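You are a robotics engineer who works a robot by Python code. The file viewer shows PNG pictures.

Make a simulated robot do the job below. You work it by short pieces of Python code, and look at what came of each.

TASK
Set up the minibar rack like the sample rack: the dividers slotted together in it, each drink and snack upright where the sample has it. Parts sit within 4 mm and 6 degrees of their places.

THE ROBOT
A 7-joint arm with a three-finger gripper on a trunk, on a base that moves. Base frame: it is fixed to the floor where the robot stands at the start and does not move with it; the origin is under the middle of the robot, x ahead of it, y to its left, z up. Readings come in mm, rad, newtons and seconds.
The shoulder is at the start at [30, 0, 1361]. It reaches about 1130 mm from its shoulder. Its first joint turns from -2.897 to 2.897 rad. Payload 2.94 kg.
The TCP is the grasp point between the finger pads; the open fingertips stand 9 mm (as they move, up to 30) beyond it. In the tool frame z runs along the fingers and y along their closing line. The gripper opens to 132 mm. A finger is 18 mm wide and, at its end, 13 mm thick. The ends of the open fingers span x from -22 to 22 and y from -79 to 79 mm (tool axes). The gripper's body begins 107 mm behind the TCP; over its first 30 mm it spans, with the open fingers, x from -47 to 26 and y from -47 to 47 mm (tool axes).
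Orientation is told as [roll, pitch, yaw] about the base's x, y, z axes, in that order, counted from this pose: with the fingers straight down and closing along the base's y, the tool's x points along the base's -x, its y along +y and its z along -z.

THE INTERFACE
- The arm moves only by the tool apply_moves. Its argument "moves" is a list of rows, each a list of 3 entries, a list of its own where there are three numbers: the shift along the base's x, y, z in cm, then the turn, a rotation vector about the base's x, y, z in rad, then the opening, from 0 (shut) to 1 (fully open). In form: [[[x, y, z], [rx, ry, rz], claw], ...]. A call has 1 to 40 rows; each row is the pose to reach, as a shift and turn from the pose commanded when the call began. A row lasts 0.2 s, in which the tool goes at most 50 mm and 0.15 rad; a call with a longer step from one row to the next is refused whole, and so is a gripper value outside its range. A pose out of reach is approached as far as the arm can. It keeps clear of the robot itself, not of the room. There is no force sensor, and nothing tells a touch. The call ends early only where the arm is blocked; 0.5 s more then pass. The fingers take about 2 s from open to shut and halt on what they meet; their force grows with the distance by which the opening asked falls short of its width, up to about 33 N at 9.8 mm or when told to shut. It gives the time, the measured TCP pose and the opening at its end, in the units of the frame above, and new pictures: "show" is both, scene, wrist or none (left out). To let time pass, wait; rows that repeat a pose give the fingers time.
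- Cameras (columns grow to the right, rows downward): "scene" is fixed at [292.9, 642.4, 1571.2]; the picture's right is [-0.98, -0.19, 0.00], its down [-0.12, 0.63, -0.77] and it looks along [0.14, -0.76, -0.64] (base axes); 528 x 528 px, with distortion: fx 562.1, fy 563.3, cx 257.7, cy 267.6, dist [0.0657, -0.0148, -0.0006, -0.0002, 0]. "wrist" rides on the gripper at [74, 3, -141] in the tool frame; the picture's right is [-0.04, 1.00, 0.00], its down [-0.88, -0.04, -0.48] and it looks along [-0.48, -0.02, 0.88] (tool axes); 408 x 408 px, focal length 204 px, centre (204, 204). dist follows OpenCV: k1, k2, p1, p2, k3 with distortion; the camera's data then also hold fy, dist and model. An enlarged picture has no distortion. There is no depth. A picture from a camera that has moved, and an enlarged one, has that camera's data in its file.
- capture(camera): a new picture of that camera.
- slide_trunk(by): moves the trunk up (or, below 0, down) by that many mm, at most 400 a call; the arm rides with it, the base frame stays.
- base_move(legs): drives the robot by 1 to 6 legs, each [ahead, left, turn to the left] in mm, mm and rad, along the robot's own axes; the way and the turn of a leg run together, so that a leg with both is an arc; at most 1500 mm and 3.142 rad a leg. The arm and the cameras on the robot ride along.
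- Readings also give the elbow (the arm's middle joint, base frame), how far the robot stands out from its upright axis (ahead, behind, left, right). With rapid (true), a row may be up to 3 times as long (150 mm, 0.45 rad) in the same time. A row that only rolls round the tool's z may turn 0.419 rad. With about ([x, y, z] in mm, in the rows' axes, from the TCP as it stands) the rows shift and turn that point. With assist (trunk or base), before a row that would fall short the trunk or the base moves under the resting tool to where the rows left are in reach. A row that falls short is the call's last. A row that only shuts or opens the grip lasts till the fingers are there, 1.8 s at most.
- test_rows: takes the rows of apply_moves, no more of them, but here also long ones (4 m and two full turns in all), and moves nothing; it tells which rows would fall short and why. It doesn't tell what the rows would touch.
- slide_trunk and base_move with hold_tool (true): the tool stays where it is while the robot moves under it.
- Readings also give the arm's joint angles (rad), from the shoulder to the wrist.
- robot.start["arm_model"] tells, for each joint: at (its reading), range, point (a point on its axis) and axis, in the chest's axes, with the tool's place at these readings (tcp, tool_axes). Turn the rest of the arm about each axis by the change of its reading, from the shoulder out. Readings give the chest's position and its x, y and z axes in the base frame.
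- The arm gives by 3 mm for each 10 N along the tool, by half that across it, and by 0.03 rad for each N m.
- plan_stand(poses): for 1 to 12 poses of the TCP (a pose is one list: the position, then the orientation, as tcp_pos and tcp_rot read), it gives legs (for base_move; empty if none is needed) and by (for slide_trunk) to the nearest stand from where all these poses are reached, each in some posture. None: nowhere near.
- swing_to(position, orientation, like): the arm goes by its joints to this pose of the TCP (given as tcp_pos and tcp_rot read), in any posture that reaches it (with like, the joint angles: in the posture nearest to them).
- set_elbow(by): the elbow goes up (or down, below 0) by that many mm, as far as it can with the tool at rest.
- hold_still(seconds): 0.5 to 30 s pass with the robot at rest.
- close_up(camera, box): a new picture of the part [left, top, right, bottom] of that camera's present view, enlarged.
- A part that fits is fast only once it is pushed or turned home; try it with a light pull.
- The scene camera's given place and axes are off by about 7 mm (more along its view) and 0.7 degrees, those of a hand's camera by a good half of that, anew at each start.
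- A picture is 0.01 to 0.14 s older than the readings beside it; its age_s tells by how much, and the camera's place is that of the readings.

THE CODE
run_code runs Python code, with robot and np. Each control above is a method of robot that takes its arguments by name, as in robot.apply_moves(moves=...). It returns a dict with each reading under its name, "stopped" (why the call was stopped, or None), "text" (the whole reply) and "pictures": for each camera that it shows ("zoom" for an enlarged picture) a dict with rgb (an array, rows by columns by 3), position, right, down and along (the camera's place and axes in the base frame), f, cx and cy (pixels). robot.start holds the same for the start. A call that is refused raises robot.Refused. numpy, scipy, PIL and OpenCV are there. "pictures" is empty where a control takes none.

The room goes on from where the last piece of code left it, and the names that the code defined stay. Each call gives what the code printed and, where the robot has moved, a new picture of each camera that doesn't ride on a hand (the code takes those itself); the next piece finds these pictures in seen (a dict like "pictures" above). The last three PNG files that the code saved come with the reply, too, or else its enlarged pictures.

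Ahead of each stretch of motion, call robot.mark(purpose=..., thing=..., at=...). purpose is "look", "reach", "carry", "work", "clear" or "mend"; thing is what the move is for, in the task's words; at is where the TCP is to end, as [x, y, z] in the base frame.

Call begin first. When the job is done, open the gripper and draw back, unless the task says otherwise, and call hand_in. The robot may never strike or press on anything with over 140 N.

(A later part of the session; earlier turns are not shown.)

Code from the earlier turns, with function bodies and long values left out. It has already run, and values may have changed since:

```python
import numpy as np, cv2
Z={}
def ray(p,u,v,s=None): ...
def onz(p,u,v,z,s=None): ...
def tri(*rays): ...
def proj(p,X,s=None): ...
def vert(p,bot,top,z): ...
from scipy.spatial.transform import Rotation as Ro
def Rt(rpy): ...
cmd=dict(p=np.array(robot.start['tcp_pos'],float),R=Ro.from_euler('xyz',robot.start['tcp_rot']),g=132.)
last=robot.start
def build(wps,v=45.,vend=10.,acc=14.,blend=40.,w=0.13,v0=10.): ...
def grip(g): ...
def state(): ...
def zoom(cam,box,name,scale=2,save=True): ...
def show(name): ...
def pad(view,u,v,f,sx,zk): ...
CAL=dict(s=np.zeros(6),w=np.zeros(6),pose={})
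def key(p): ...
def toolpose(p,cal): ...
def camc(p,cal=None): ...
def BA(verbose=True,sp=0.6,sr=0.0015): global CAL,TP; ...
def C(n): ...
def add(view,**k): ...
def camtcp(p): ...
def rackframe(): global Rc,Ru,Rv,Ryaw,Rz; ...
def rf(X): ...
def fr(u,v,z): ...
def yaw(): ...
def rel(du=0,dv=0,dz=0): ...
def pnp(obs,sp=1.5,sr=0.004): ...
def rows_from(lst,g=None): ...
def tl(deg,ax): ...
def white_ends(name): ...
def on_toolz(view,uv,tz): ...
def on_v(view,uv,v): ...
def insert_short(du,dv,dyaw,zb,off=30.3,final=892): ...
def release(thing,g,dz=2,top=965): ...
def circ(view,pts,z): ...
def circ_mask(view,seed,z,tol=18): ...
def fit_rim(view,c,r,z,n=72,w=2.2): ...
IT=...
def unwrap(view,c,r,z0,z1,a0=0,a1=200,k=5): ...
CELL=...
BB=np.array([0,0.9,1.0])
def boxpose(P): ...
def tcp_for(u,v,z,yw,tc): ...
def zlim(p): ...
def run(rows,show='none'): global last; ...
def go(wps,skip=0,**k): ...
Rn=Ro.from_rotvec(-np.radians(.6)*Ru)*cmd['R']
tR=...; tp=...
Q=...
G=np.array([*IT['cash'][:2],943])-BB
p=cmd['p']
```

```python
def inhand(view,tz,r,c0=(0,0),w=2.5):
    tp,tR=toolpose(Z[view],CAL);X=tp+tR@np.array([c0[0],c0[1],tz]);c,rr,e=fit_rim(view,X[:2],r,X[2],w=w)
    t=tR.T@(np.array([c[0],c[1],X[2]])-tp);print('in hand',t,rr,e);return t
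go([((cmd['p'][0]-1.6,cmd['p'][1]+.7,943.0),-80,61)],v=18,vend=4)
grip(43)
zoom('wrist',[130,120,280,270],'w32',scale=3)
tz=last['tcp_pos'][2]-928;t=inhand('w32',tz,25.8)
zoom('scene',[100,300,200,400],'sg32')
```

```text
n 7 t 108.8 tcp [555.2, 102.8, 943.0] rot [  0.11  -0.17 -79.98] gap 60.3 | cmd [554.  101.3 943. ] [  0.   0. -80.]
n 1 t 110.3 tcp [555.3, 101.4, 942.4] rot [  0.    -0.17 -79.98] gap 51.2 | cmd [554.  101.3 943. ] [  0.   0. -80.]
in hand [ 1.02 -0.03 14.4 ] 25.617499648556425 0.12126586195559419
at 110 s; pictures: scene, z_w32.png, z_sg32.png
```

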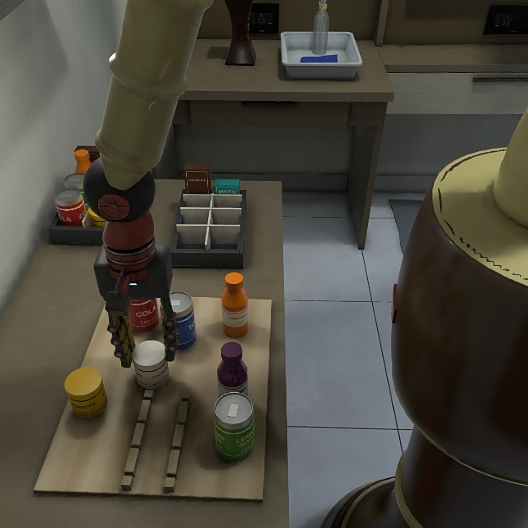

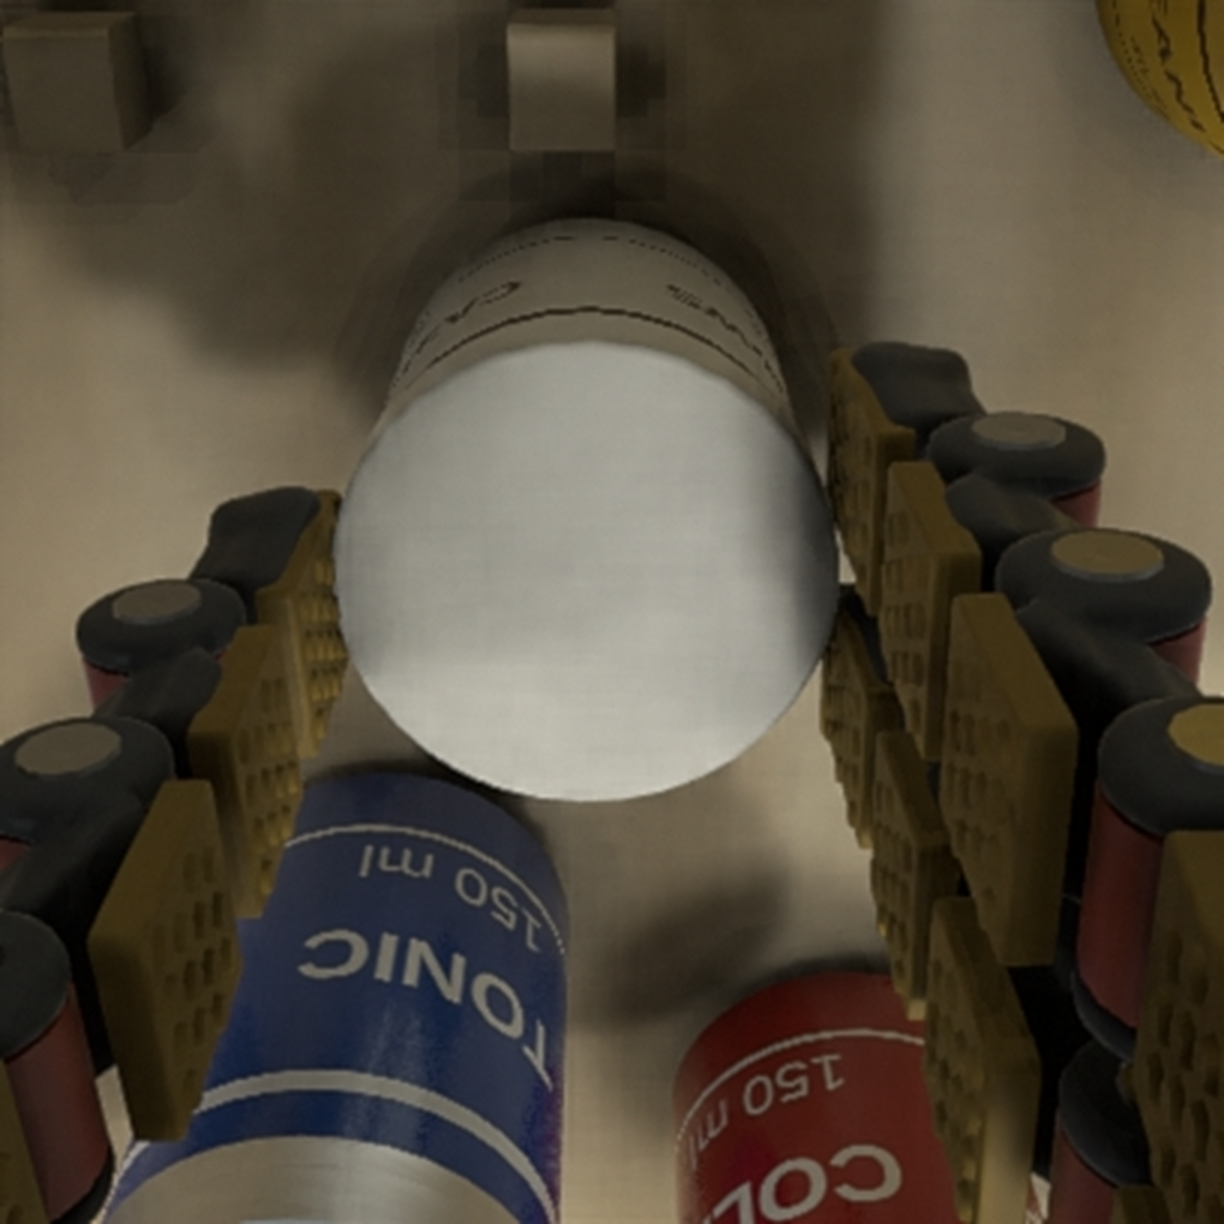

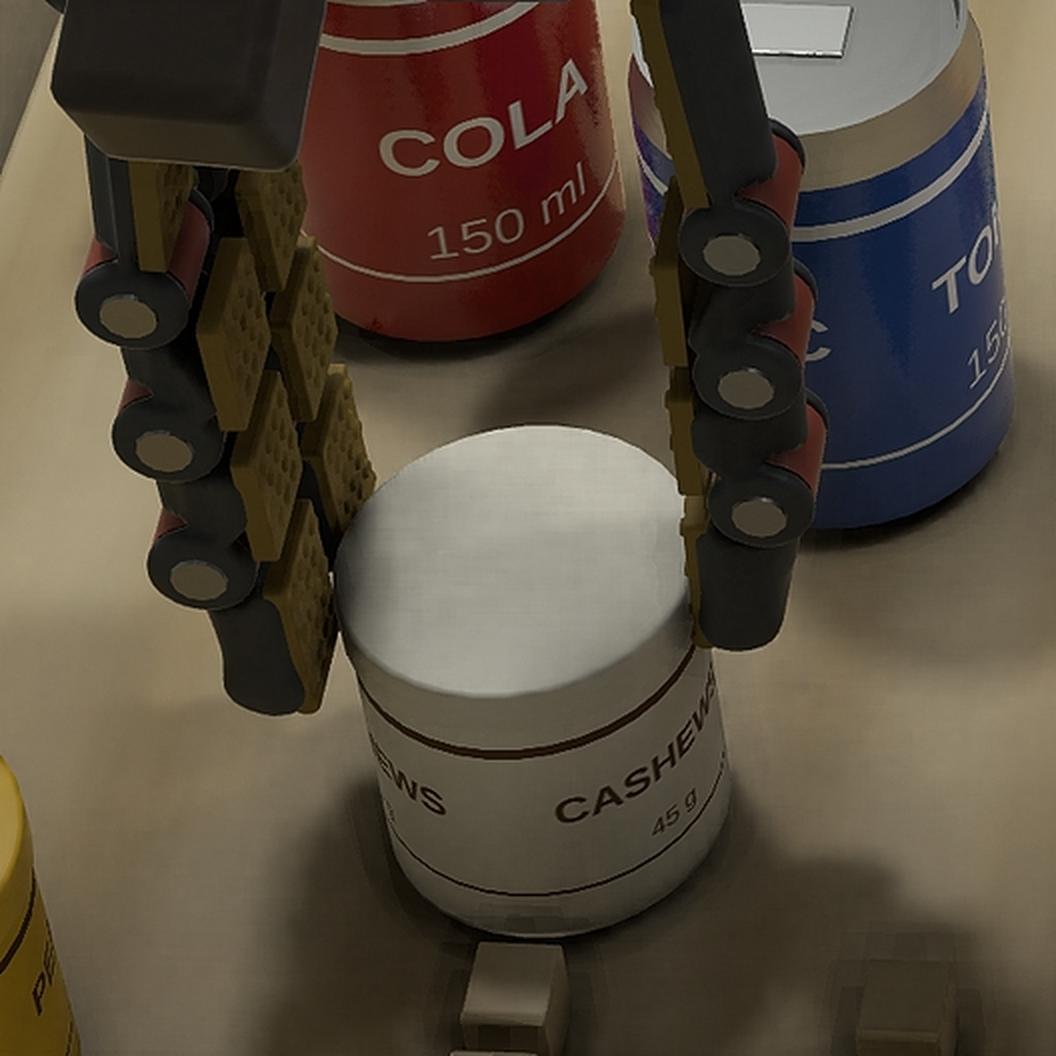

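```python
def rack_offset(view):
    """where the divider tops appear in this wrist view, relative to their known places -> (du,dv) error of the hand pose"""
    p=C(view);im=Z[view]['rgb'].astype(np.float32).mean(2);H=im.shape[0];out={}
    s=np.linspace(-6,6,121)
    def prof(X):
        uv=proj(p,X,1).astype(np.float32)
        if uv.min()<0 or uv.max()>H-1: return None
        y=cv2.remap(im,uv[None,:,0],uv[None,:,1],cv2.INTER_LINEAR)[0];g=np.gradient(cv2.GaussianBlur(y[None],(7,1),0)[0])
        sc=g[:-40]-g[40:];k=sc.argmax()
        if min(g[k],-g[k+40])<0.9: return None
        return s[k+20]
    dv=[prof(np.array([fr(u,v+a,920.3) for a in s])) for v in(-69.7,-17.8,43.0) for u in np.r_[-58:-7:5,8:59:5]]
    du=[prof(np.array([fr(0.2+a,v,920.3) for a in s])) for v in np.r_[-100:-75:5,-62:-24:5,-10:37:5,50:102:5]]
    du=[a for a in du if a is not None];dv=[a for a in dv if a is not None]
    print('rack offset',len(du),np.percentile(du,[25,50,75]) if du else None,len(dv),np.percentile(dv,[25,50,75]) if dv else None)
    return np.array([np.median(du) if len(du)>4 else 0,np.median(dv) if len(dv)>4 else 0])
def hover_check(name,cell,tz,r,depth,t0):
    zoom('wrist',[60,20,340,300],name,scale=3)
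    t=inhand(name,tz,r,t0[:2],w=2);tp,tR=toolpose(Z[name],CAL);o=rack_offset(name)
    B=rf(tp+tR@np.array([t[0],t[1],depth]));B[:2]-=o;err=np.array(cell)-B[:2];print('bottom',B,'correction',err)
    return err,B[2]
yw=-80+34;dep=last['tcp_pos'][2]-872.3
T=tcp_for(*CELL['cash'],927+dep,yw,t)
robot.mark(purpose='carry',thing='cashews',at=[float(T[0]),float(T[1]),944])
p=cmd['p'];g=cmd['g']
go([((p[0],p[1],1050),-80,g,30),((T[0]+8,-100,1048),-58,g),((T[0],T[1]+8,1030),yw,g),(T,yw,g,20)],blend=35,vend=5)
err,zb=hover_check('w33',CELL['cash'],tz,25.7,dep,t)
zoom('scene',[150,150,270,270],'sg33')
```

```text
n 15 t 114.4 tcp [531.9, -284.0, 994.6] rot [  0.23   0.23 -46.24] gap 51.2 | cmd [ 530.88 -285.02  995.3 ] [  0.   0. -46.]
in hand [ 1.31 -0.03 14.4 ] 25.699317363707195 0.1581558808417327
rack offset 16 [-0.3  -0.3  -0.27] 40 [0.  0.2 0.4]
bottom [-29.69  12.14 924.51] correction [-0.81  0.36]
at 114 s; pictures: scene, z_w33.png, z_sg33.png
```

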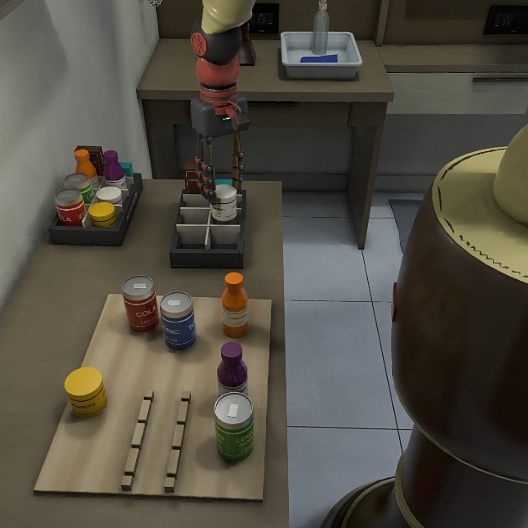

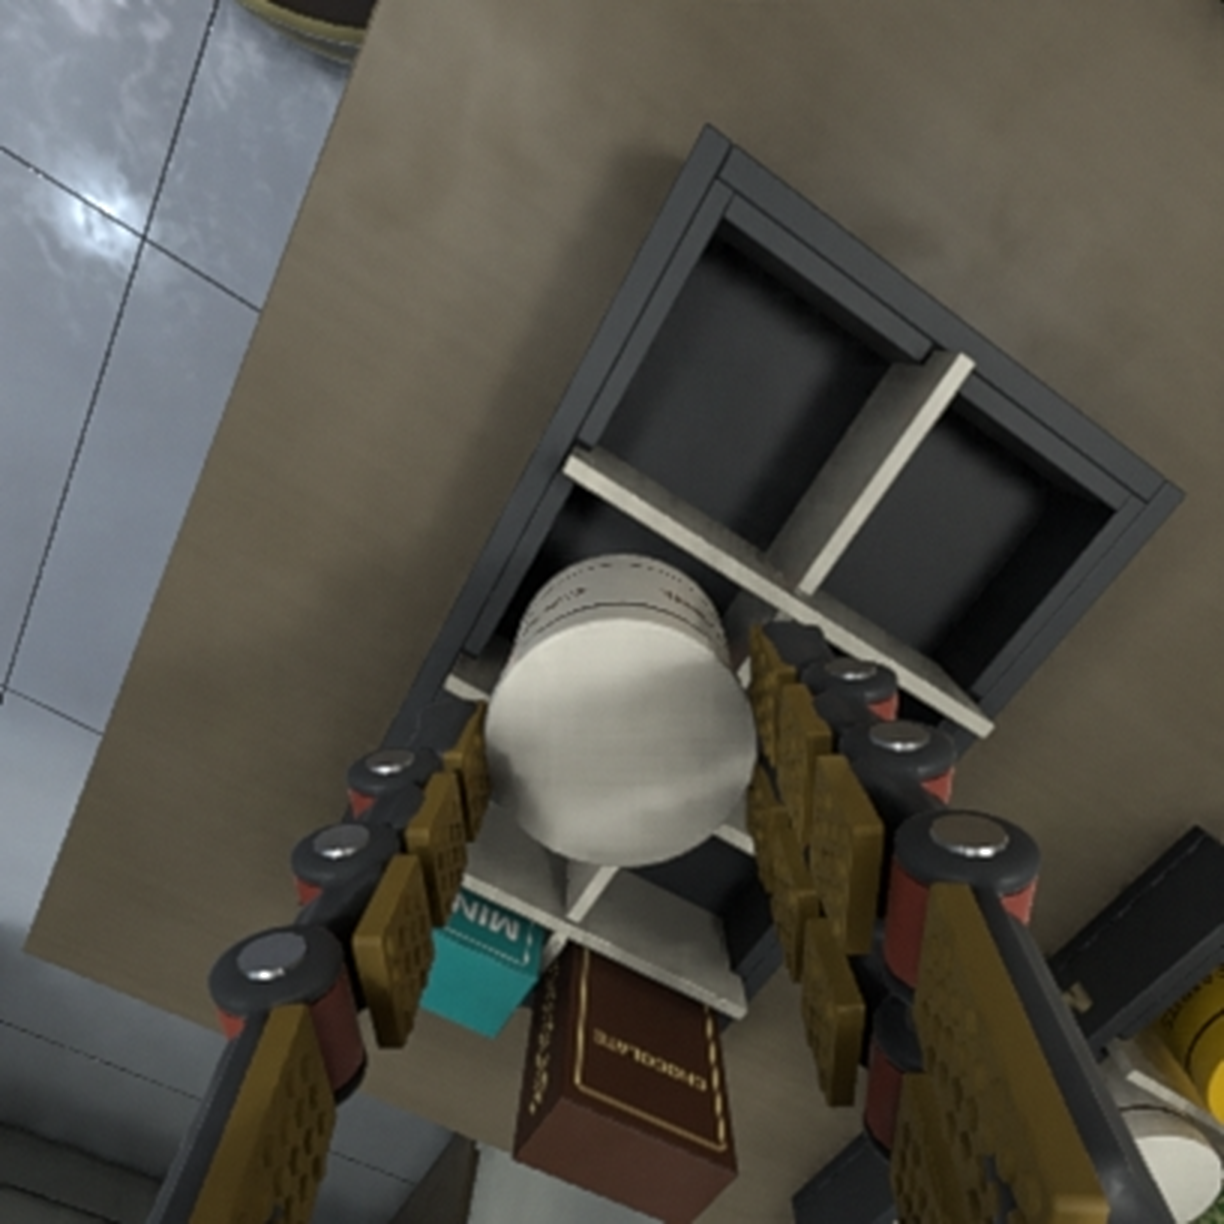

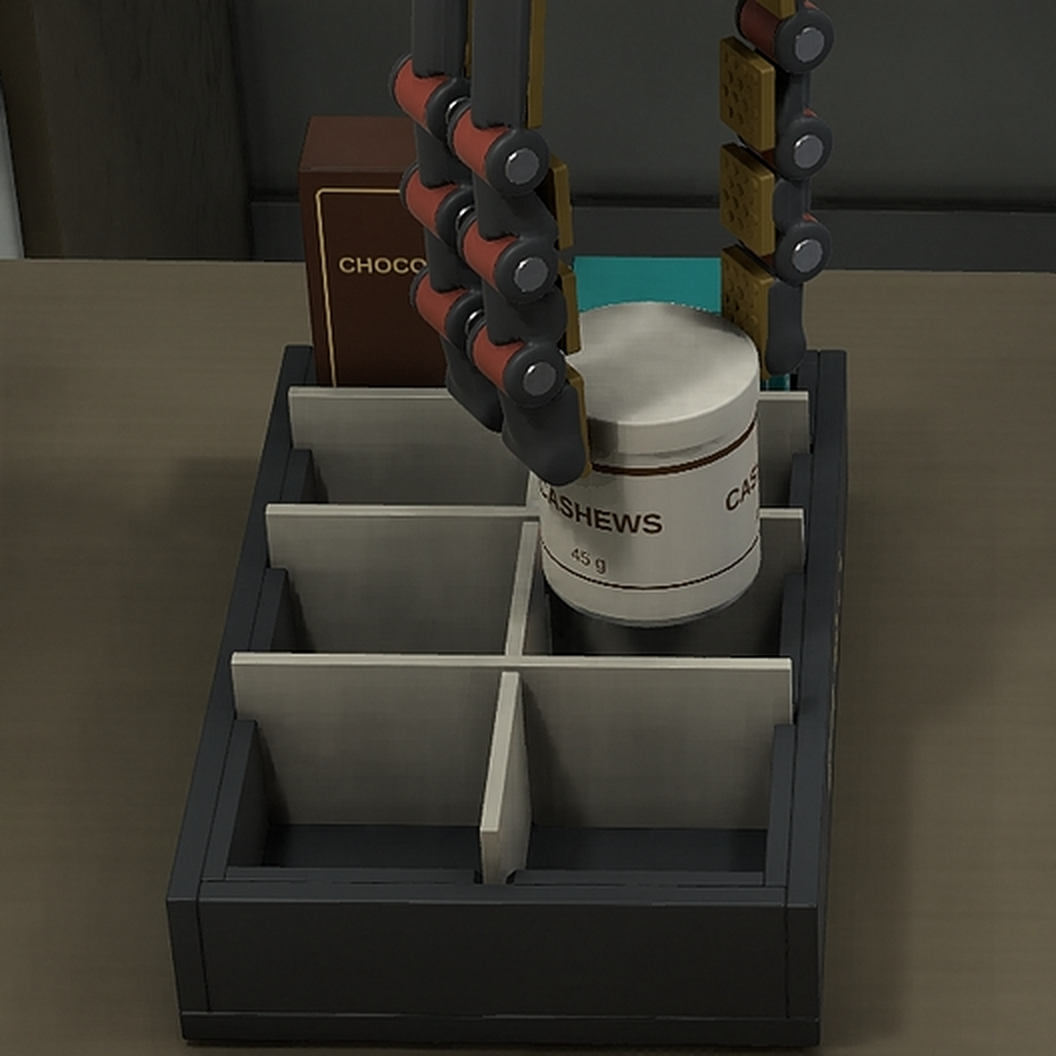

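```python
def setdown(err,dz):
    g=cmd['g'];R=cmd['R']
    go([(rel(err[0],err[1],-3),R,g,6),(rel(err[0],err[1],dz),R,g,15)],v0=4,vend=2.5,acc=7,blend=1.5)
setdown(err,-50.3)
zoom('scene',[150,150,270,270],'sg34')
assert last['tcp_pos'][2]<947
release('cashews',61,dz=0.8,top=985)
BB=np.array([0.5,0.9,0.0]);BR=np.array([0.8,1.4,0.3])
G=np.array([629.0,170.6,943.4])-BB
robot.mark(purpose='reach',thing='peanuts',at=[float(a) for a in G])
p=cmd['p']
go([((p[0],p[1],1010),yaw(),61,30),((p[0]+25,p[1]+150,1012),-48,66),((G[0]-18,G[1]-45,1008),-50,66),((G[0],G[1],985),-50,66),((G[0],G[1],966),-50,66,20)],vend=6,blend=25)
zoom('wrist',[0,0,408,408],'w35',scale=3)
c,r,e=fit_rim('w35',IT['pea'][:2],25.8,928,w=3);print(c,r,e)
```

```text
n 5 t 115.8 tcp [530.7, -283.1, 946.9] rot [  0.23   0.23 -46.24] gap 51.2 | cmd [ 530.01 -284.8   945.  ] [  0.   0. -46.]
n 2 t 117.0 tcp [530.6, -283.2, 947.0] rot [  0.23   0.34 -46.24] gap 61.4 | cmd [ 530.01 -284.8   945.8 ] [  0.   0. -46.]
n 15 t 121.2 tcp [630.9, 170.0, 967.2] rot [  0.11  -0.23 -49.9 ] gap 66.0 | cmd [628.5 169.7 966. ] [  0.   0. -50.]
[630.06 170.21] 25.8477193255624 0.22164531559745626
at 121 s; pictures: scene, z_sg34.png, z_w35.png
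```

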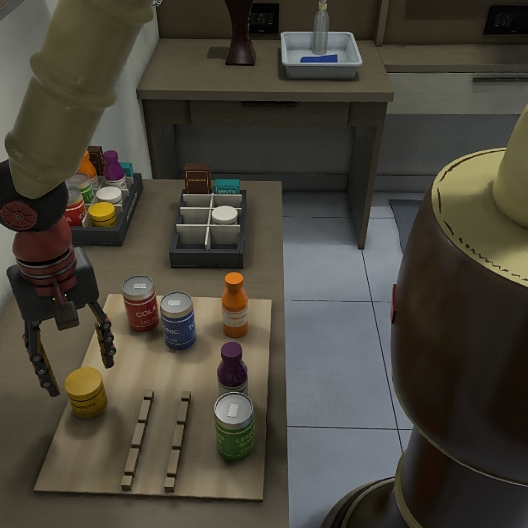

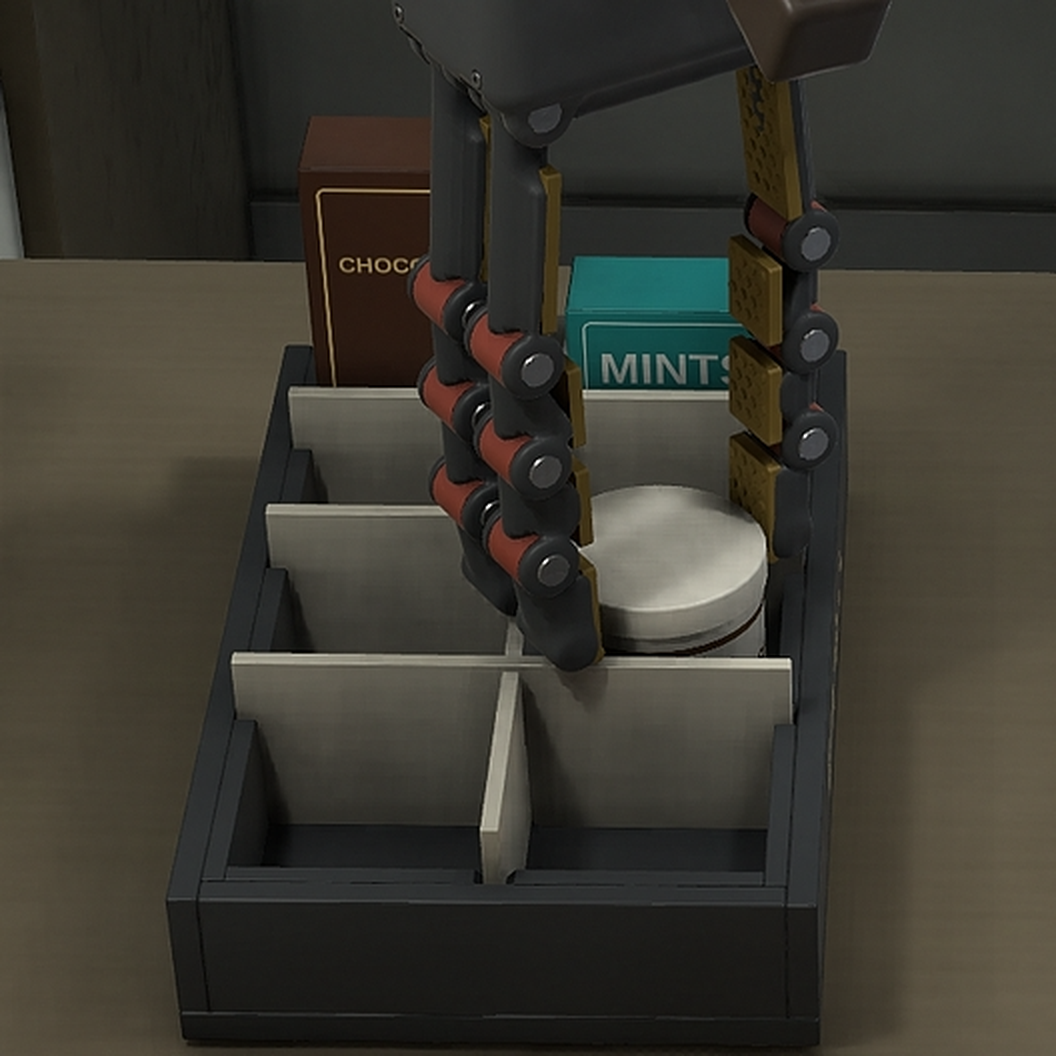

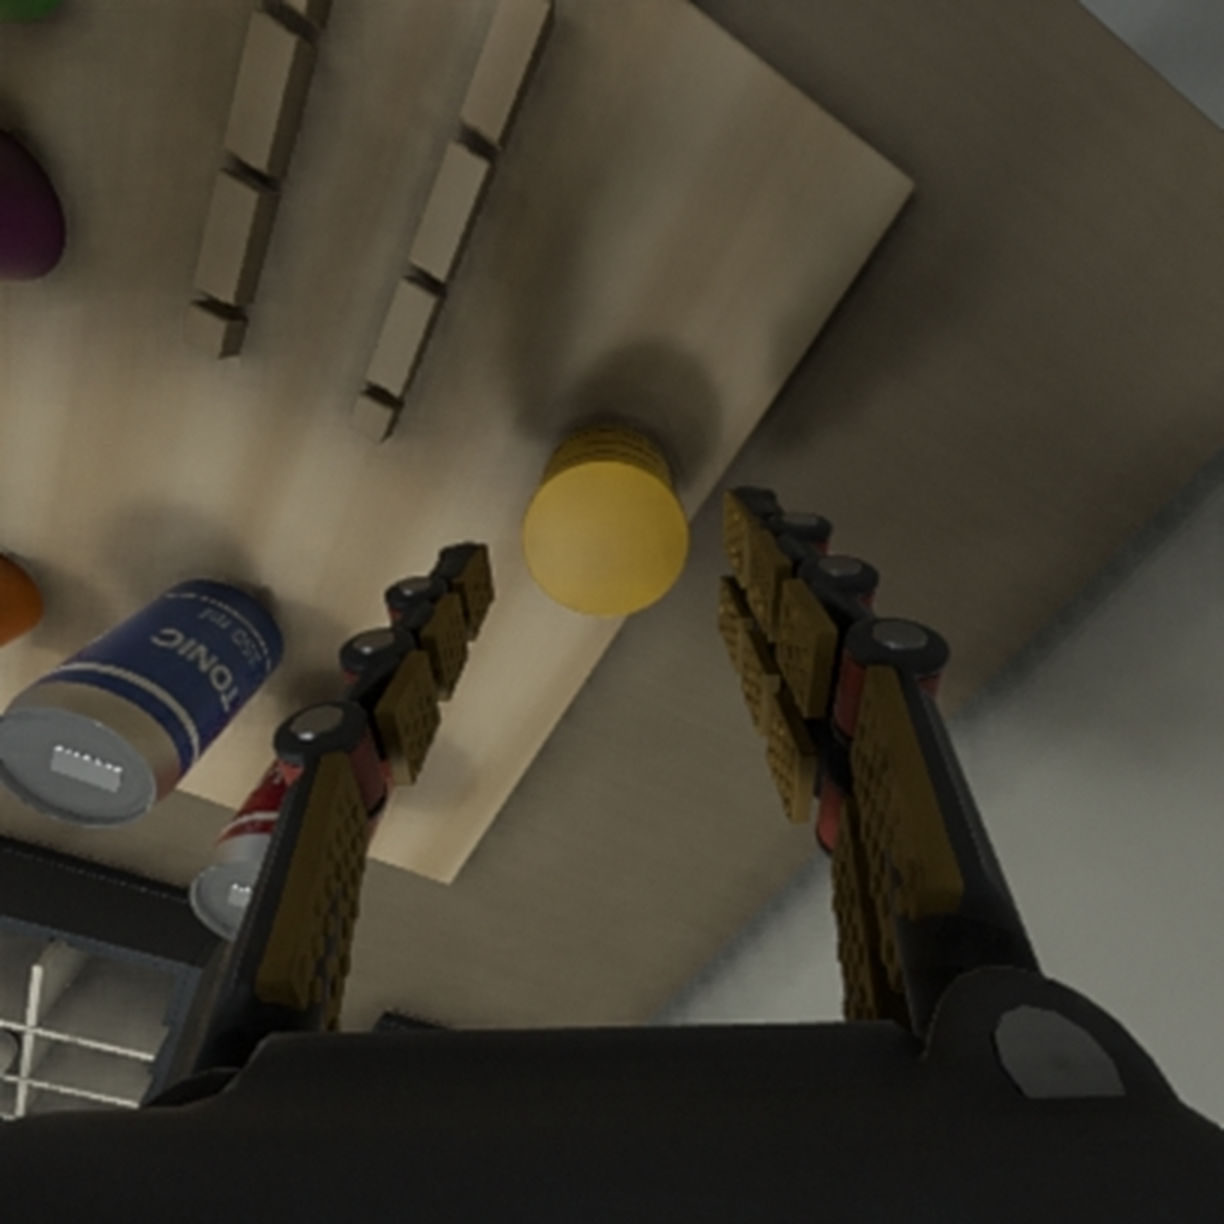

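```python
def pick_round(name,c,ztcp,top,r,gap,gclose,v=18):
    d=np.array(c)-np.array(last['tcp_pos'][:2]);bz=(last['tcp_pos'][2]-cmd['p'][2]+0.5)/2
    go([((cmd['p'][0]+d[0],cmd['p'][1]+d[1],ztcp-bz),cmd['R'],gap)],v=v,vend=4)
    z1=last['tcp_pos'][2];grip(gclose);z=(z1+last['tcp_pos'][2]+cmd['p'][2]+bz)/3
    zoom('wrist',[130,120,280,270],name,scale=2)
    return inhand(name,z-top,r),z-top,z-872.3
t,tz,dep=pick_round('w36',c,943.6,928,25.8,61,43)
assert 49<last['finger_gap']<53 and np.abs(t[:2]).max()<3
yw=Ryaw-90
T=tcp_for(*CELL['pea'],937+dep,yw,t)
robot.mark(purpose='carry',thing='peanuts',at=[float(T[0]),float(T[1]),945])
p=cmd['p'];g=cmd['g']
go([((p[0],p[1],975),-50,g,25),((575,105,1050),-56,g),((T[0]+8,-100,1050),-74,g),((T[0],T[1]+6,1035),yw,g),(T,yw,g,20)],blend=25,vend=5)
err,zb=hover_check('w37',CELL['pea'],tz,25.7,dep,t)
zoom('scene',[150,150,270,270],'sg37')
```

```text
n 6 t 123.6 tcp [627.6, 170.0, 943.6] rot [  0.29   0.11 -50.02] gap 60.9 | cmd [627.66 169.91 942.75] [  0.   0. -50.]
n 1 t 124.8 tcp [629.1, 170.5, 943.7] rot [  0.17   0.11 -50.02] gap 51.5 | cmd [627.66 169.91 942.75] [  0.   0. -50.]
in hand [-0.28 -0.17 15.63] 25.90342893312269 0.1279171879719243
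n 14 t 128.7 tcp [520.9, -222.7, 1007.0] rot [  0.17   0.   -79.87] gap 51.5 | cmd [ 519.12 -223.73 1008.03] [  0.     0.   -79.93]
in hand [-0.08 -0.05 15.63] 25.925640598605874 0.13724567610326055
rack offset 23 [0.2 0.4 0.5] 24 [-0.6 -0.4  0. ]
bottom [-29.66  73.47 935.67] correction [-0.84 -0.07]
at 129 s; pictures: scene, z_w36.png, z_w37.png, z_sg37.png
```

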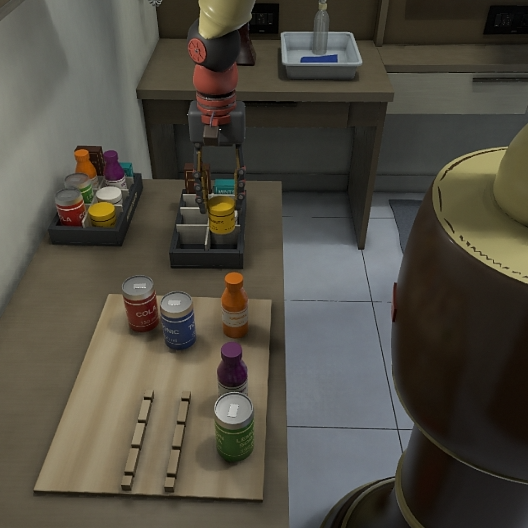

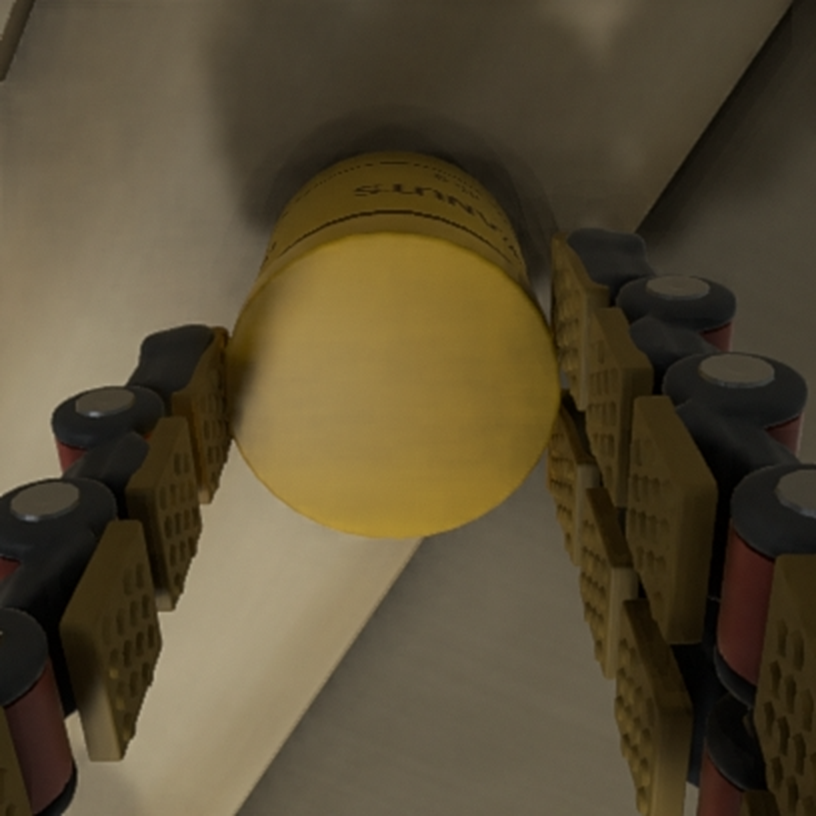

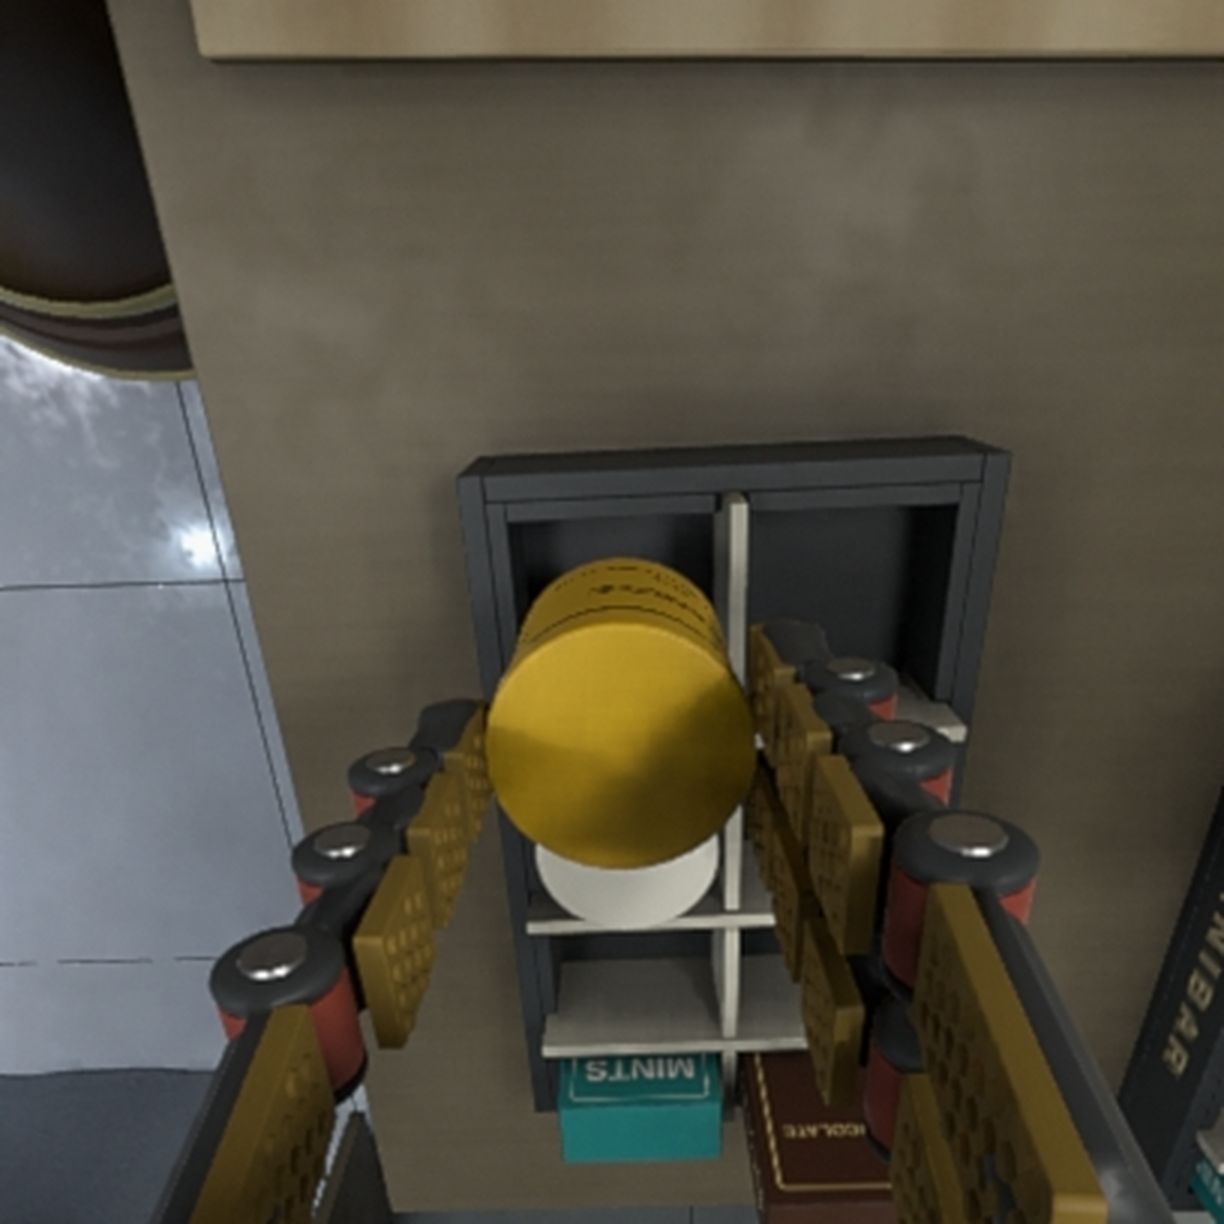

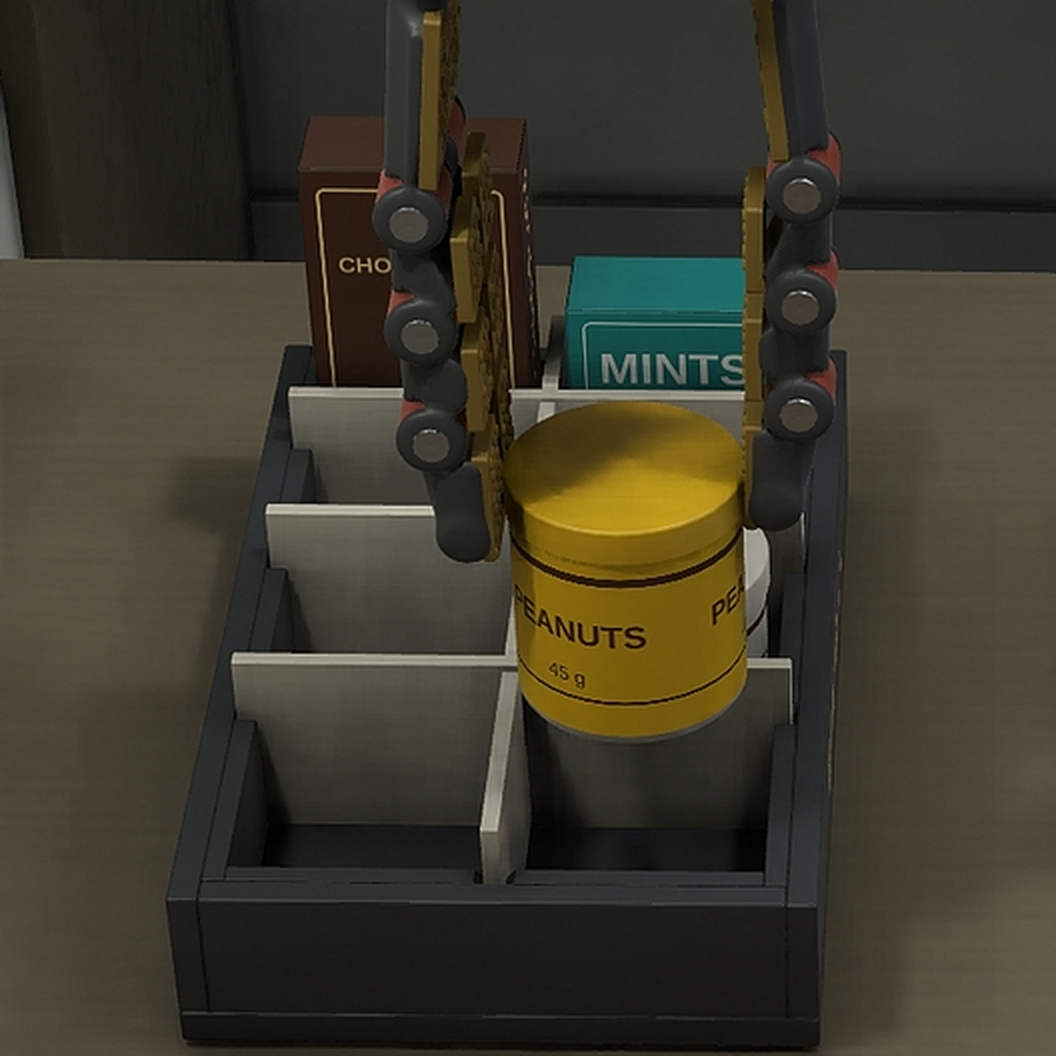

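```python
def setdown(err,dz):
    g=cmd['g'];R=cmd['R']
    go([(rel(err[0],err[1],-3),R,g,6),(rel(err[0],err[1],dz+4),R,g,14),(rel(err[0],err[1],dz),R,g,3)],v0=4,vend=2,acc=7,blend=1.5)
setdown(err,-63.5)
zoom('scene',[150,150,270,270],'sg38')
assert last['tcp_pos'][2]<947.5
release('peanuts',61,dz=0.8,top=985)
BB=np.array([0.6,0.7,0.4]);BR=np.array([1.3,1.3,0.3])
G=np.array([*IT['lemon'][:2],957])-BB
robot.mark(purpose='reach',thing='lemon soda',at=[float(a) for a in G])
p=cmd['p']
go([((p[0],p[1],985),yaw(),61,30),((p[0]-15,p[1]+90,1042),-78,66),((G[0]+8,G[1]-20,1042),-76,68),((G[0],G[1],998),-76,68,22)],vend=6,blend=28)
zoom('wrist',[0,0,408,408],'w39',scale=3)
c,r,e=fit_rim('w39',IT['lemon'][:2],24.8,960,w=1.6);print(c,r,e)
```

```text
n 7 t 130.6 tcp [518.9, -221.6, 946.5] rot [  0.17   0.11 -79.87] gap 51.5 | cmd [ 518.3  -223.95  944.53] [  0.     0.   -79.93]
n 2 t 132.1 tcp [518.8, -221.7, 946.7] rot [  0.06   0.11 -79.87] gap 60.6 | cmd [ 518.3  -223.95  945.33] [  0.     0.   -79.93]
n 14 t 136.0 tcp [403.0, 198.0, 998.6] rot [  0.23   0.   -76.09] gap 67.7 | cmd [401.3 197.8 998. ] [  0.   0. -76.]
[401.45 198.34] 23.75439638918531 0.36934955449697426
at 136 s; pictures: scene, z_sg38.png, z_w39.png
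```

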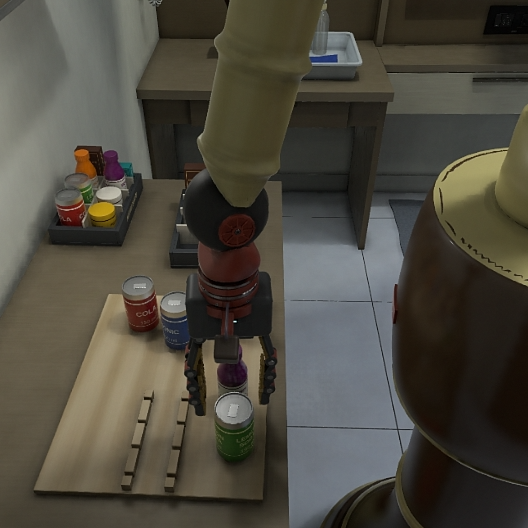

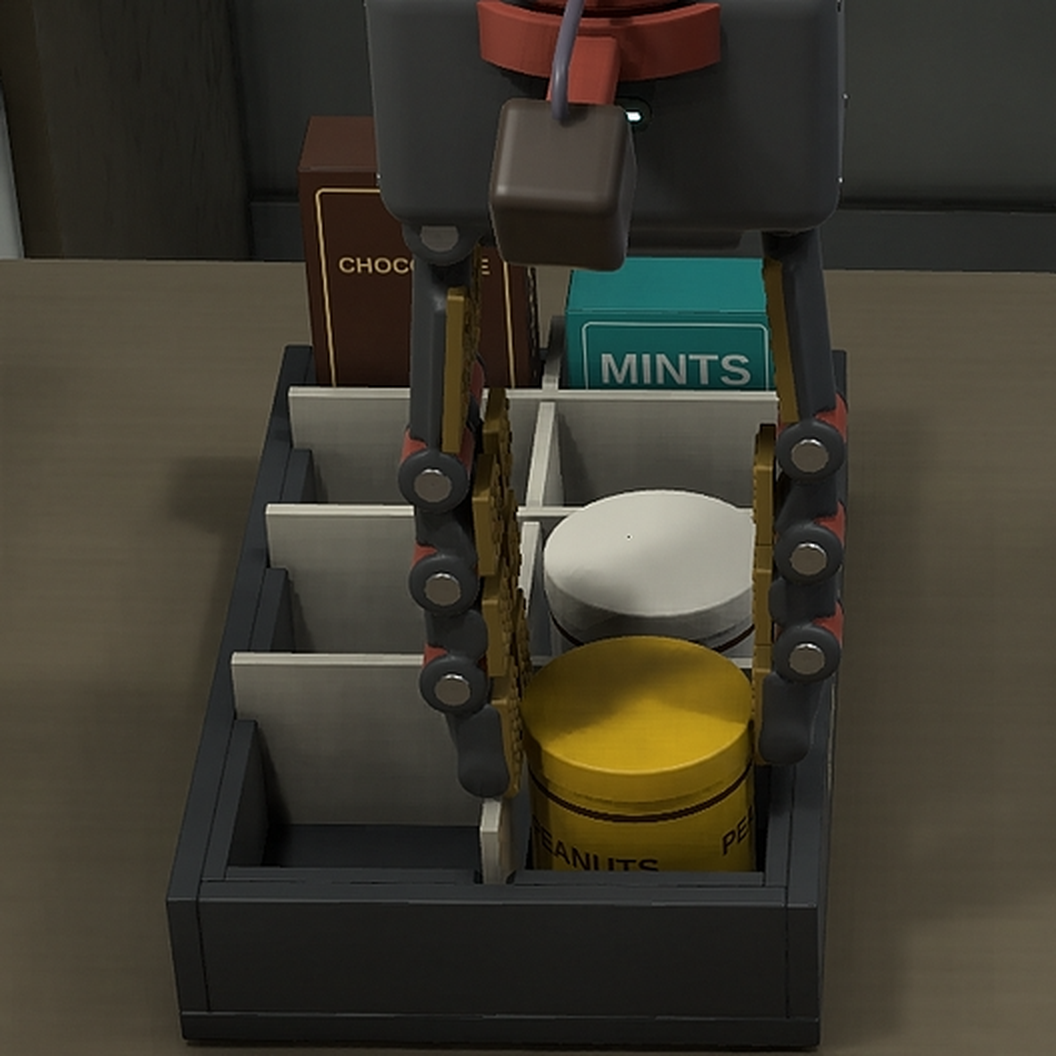

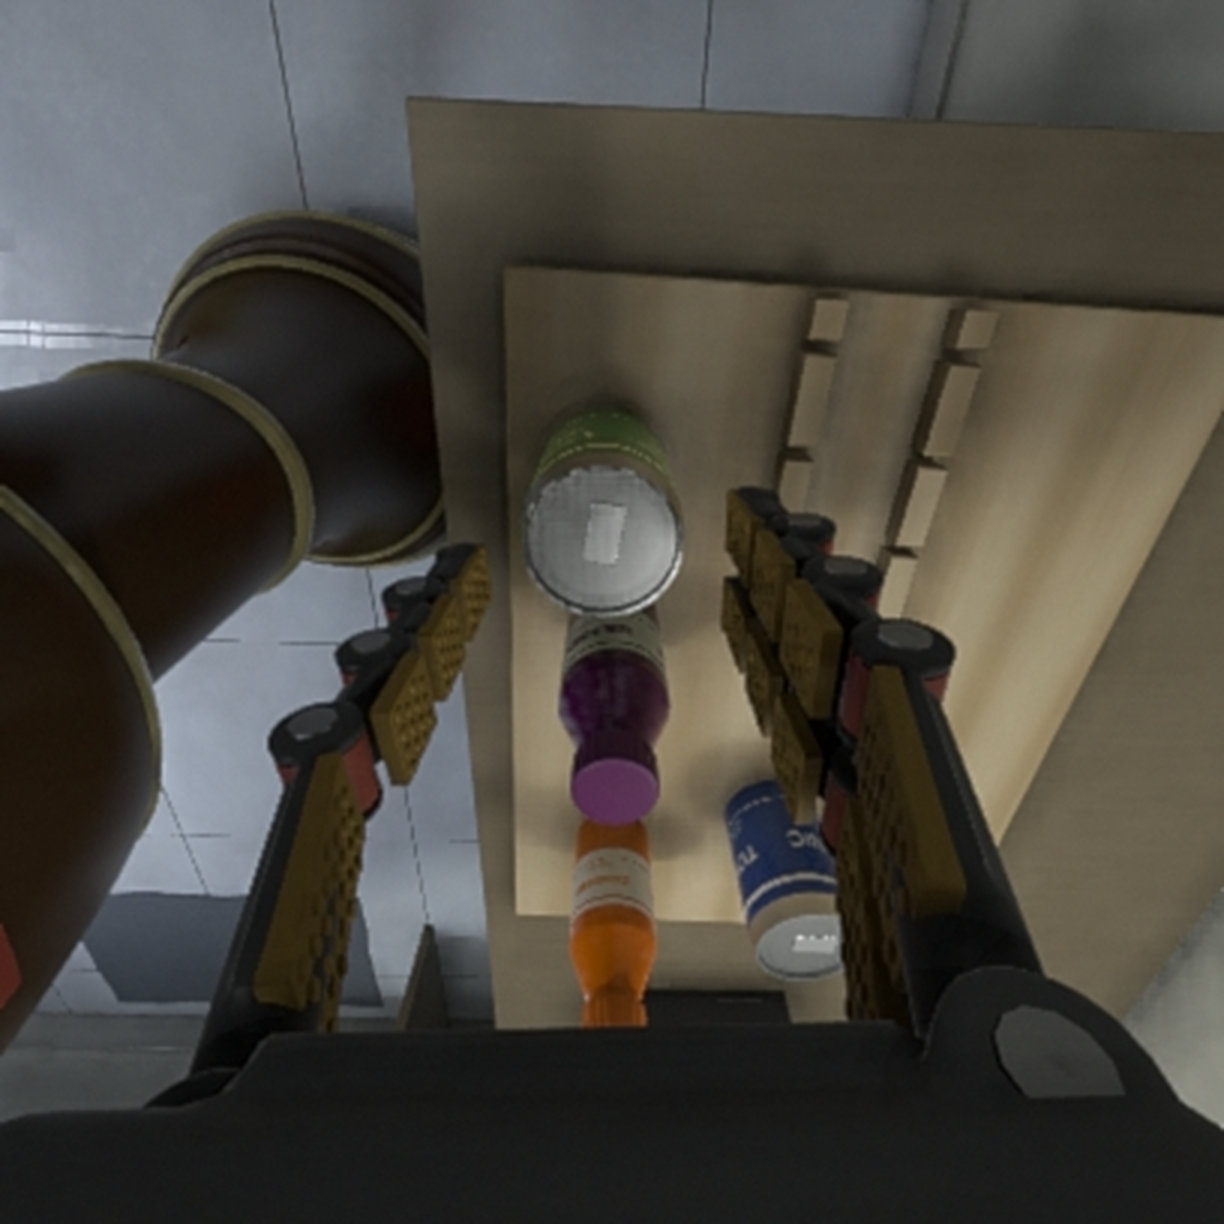

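```python
t,tz,dep=pick_round('w40',c,957,960,24.0,63,44,v=22)
assert 50<last['finger_gap']<56 and np.abs(t[:2]).max()<3
yw=-36
T=tcp_for(*CELL['lemon'],928+dep,yw,t)
robot.mark(purpose='carry',thing='lemon soda',at=[float(T[0]),float(T[1]),958])
p=cmd['p'];g=cmd['g']
go([((p[0],p[1],1000),-76,g,25),((500,195,1066),-70,g),((T[0]-8,-170,1066),-42,g),((T[0],T[1]+3,1052),yw,g),(T,yw,g,18)],blend=28,vend=5)
err,zb=hover_check('w41',CELL['lemon'],tz,24,dep,t)
zoom('scene',[150,150,270,270],'sg41')
```

```text
n 7 t 138.4 tcp [401.1, 198.3, 957.4] rot [  0.06   0.06 -76.2 ] gap 62.4 | cmd [399.75 198.14 956.45] [  0.   0. -76.]
n 1 t 139.1 tcp [401.5, 198.3, 957.9] rot [  0.06  -0.06 -76.2 ] gap 51.8 | cmd [399.75 198.14 956.45] [  0.   0. -76.]
in hand [-0.34 -0.43 -2.57] 24.5849446009687 0.3442214779008932
n 18 t 143.9 tcp [589.7, -269.8, 1014.0] rot [  0.11   0.23 -36.33] gap 51.8 | cmd [ 589.09 -272.7  1012.83] [  0.   0. -36.]
in hand [-0.86 -0.16 -2.57] 25.203576910671718 0.1353894903313826
rack offset 29 [-1.2 -1.1 -1. ] 49 [0.4 0.5 0.6]
bottom [ 31.54  13.87 928.86] correction [-1.14 -1.37]
at 144 s; pictures: scene, z_w40.png, z_w41.png, z_sg41.png
```

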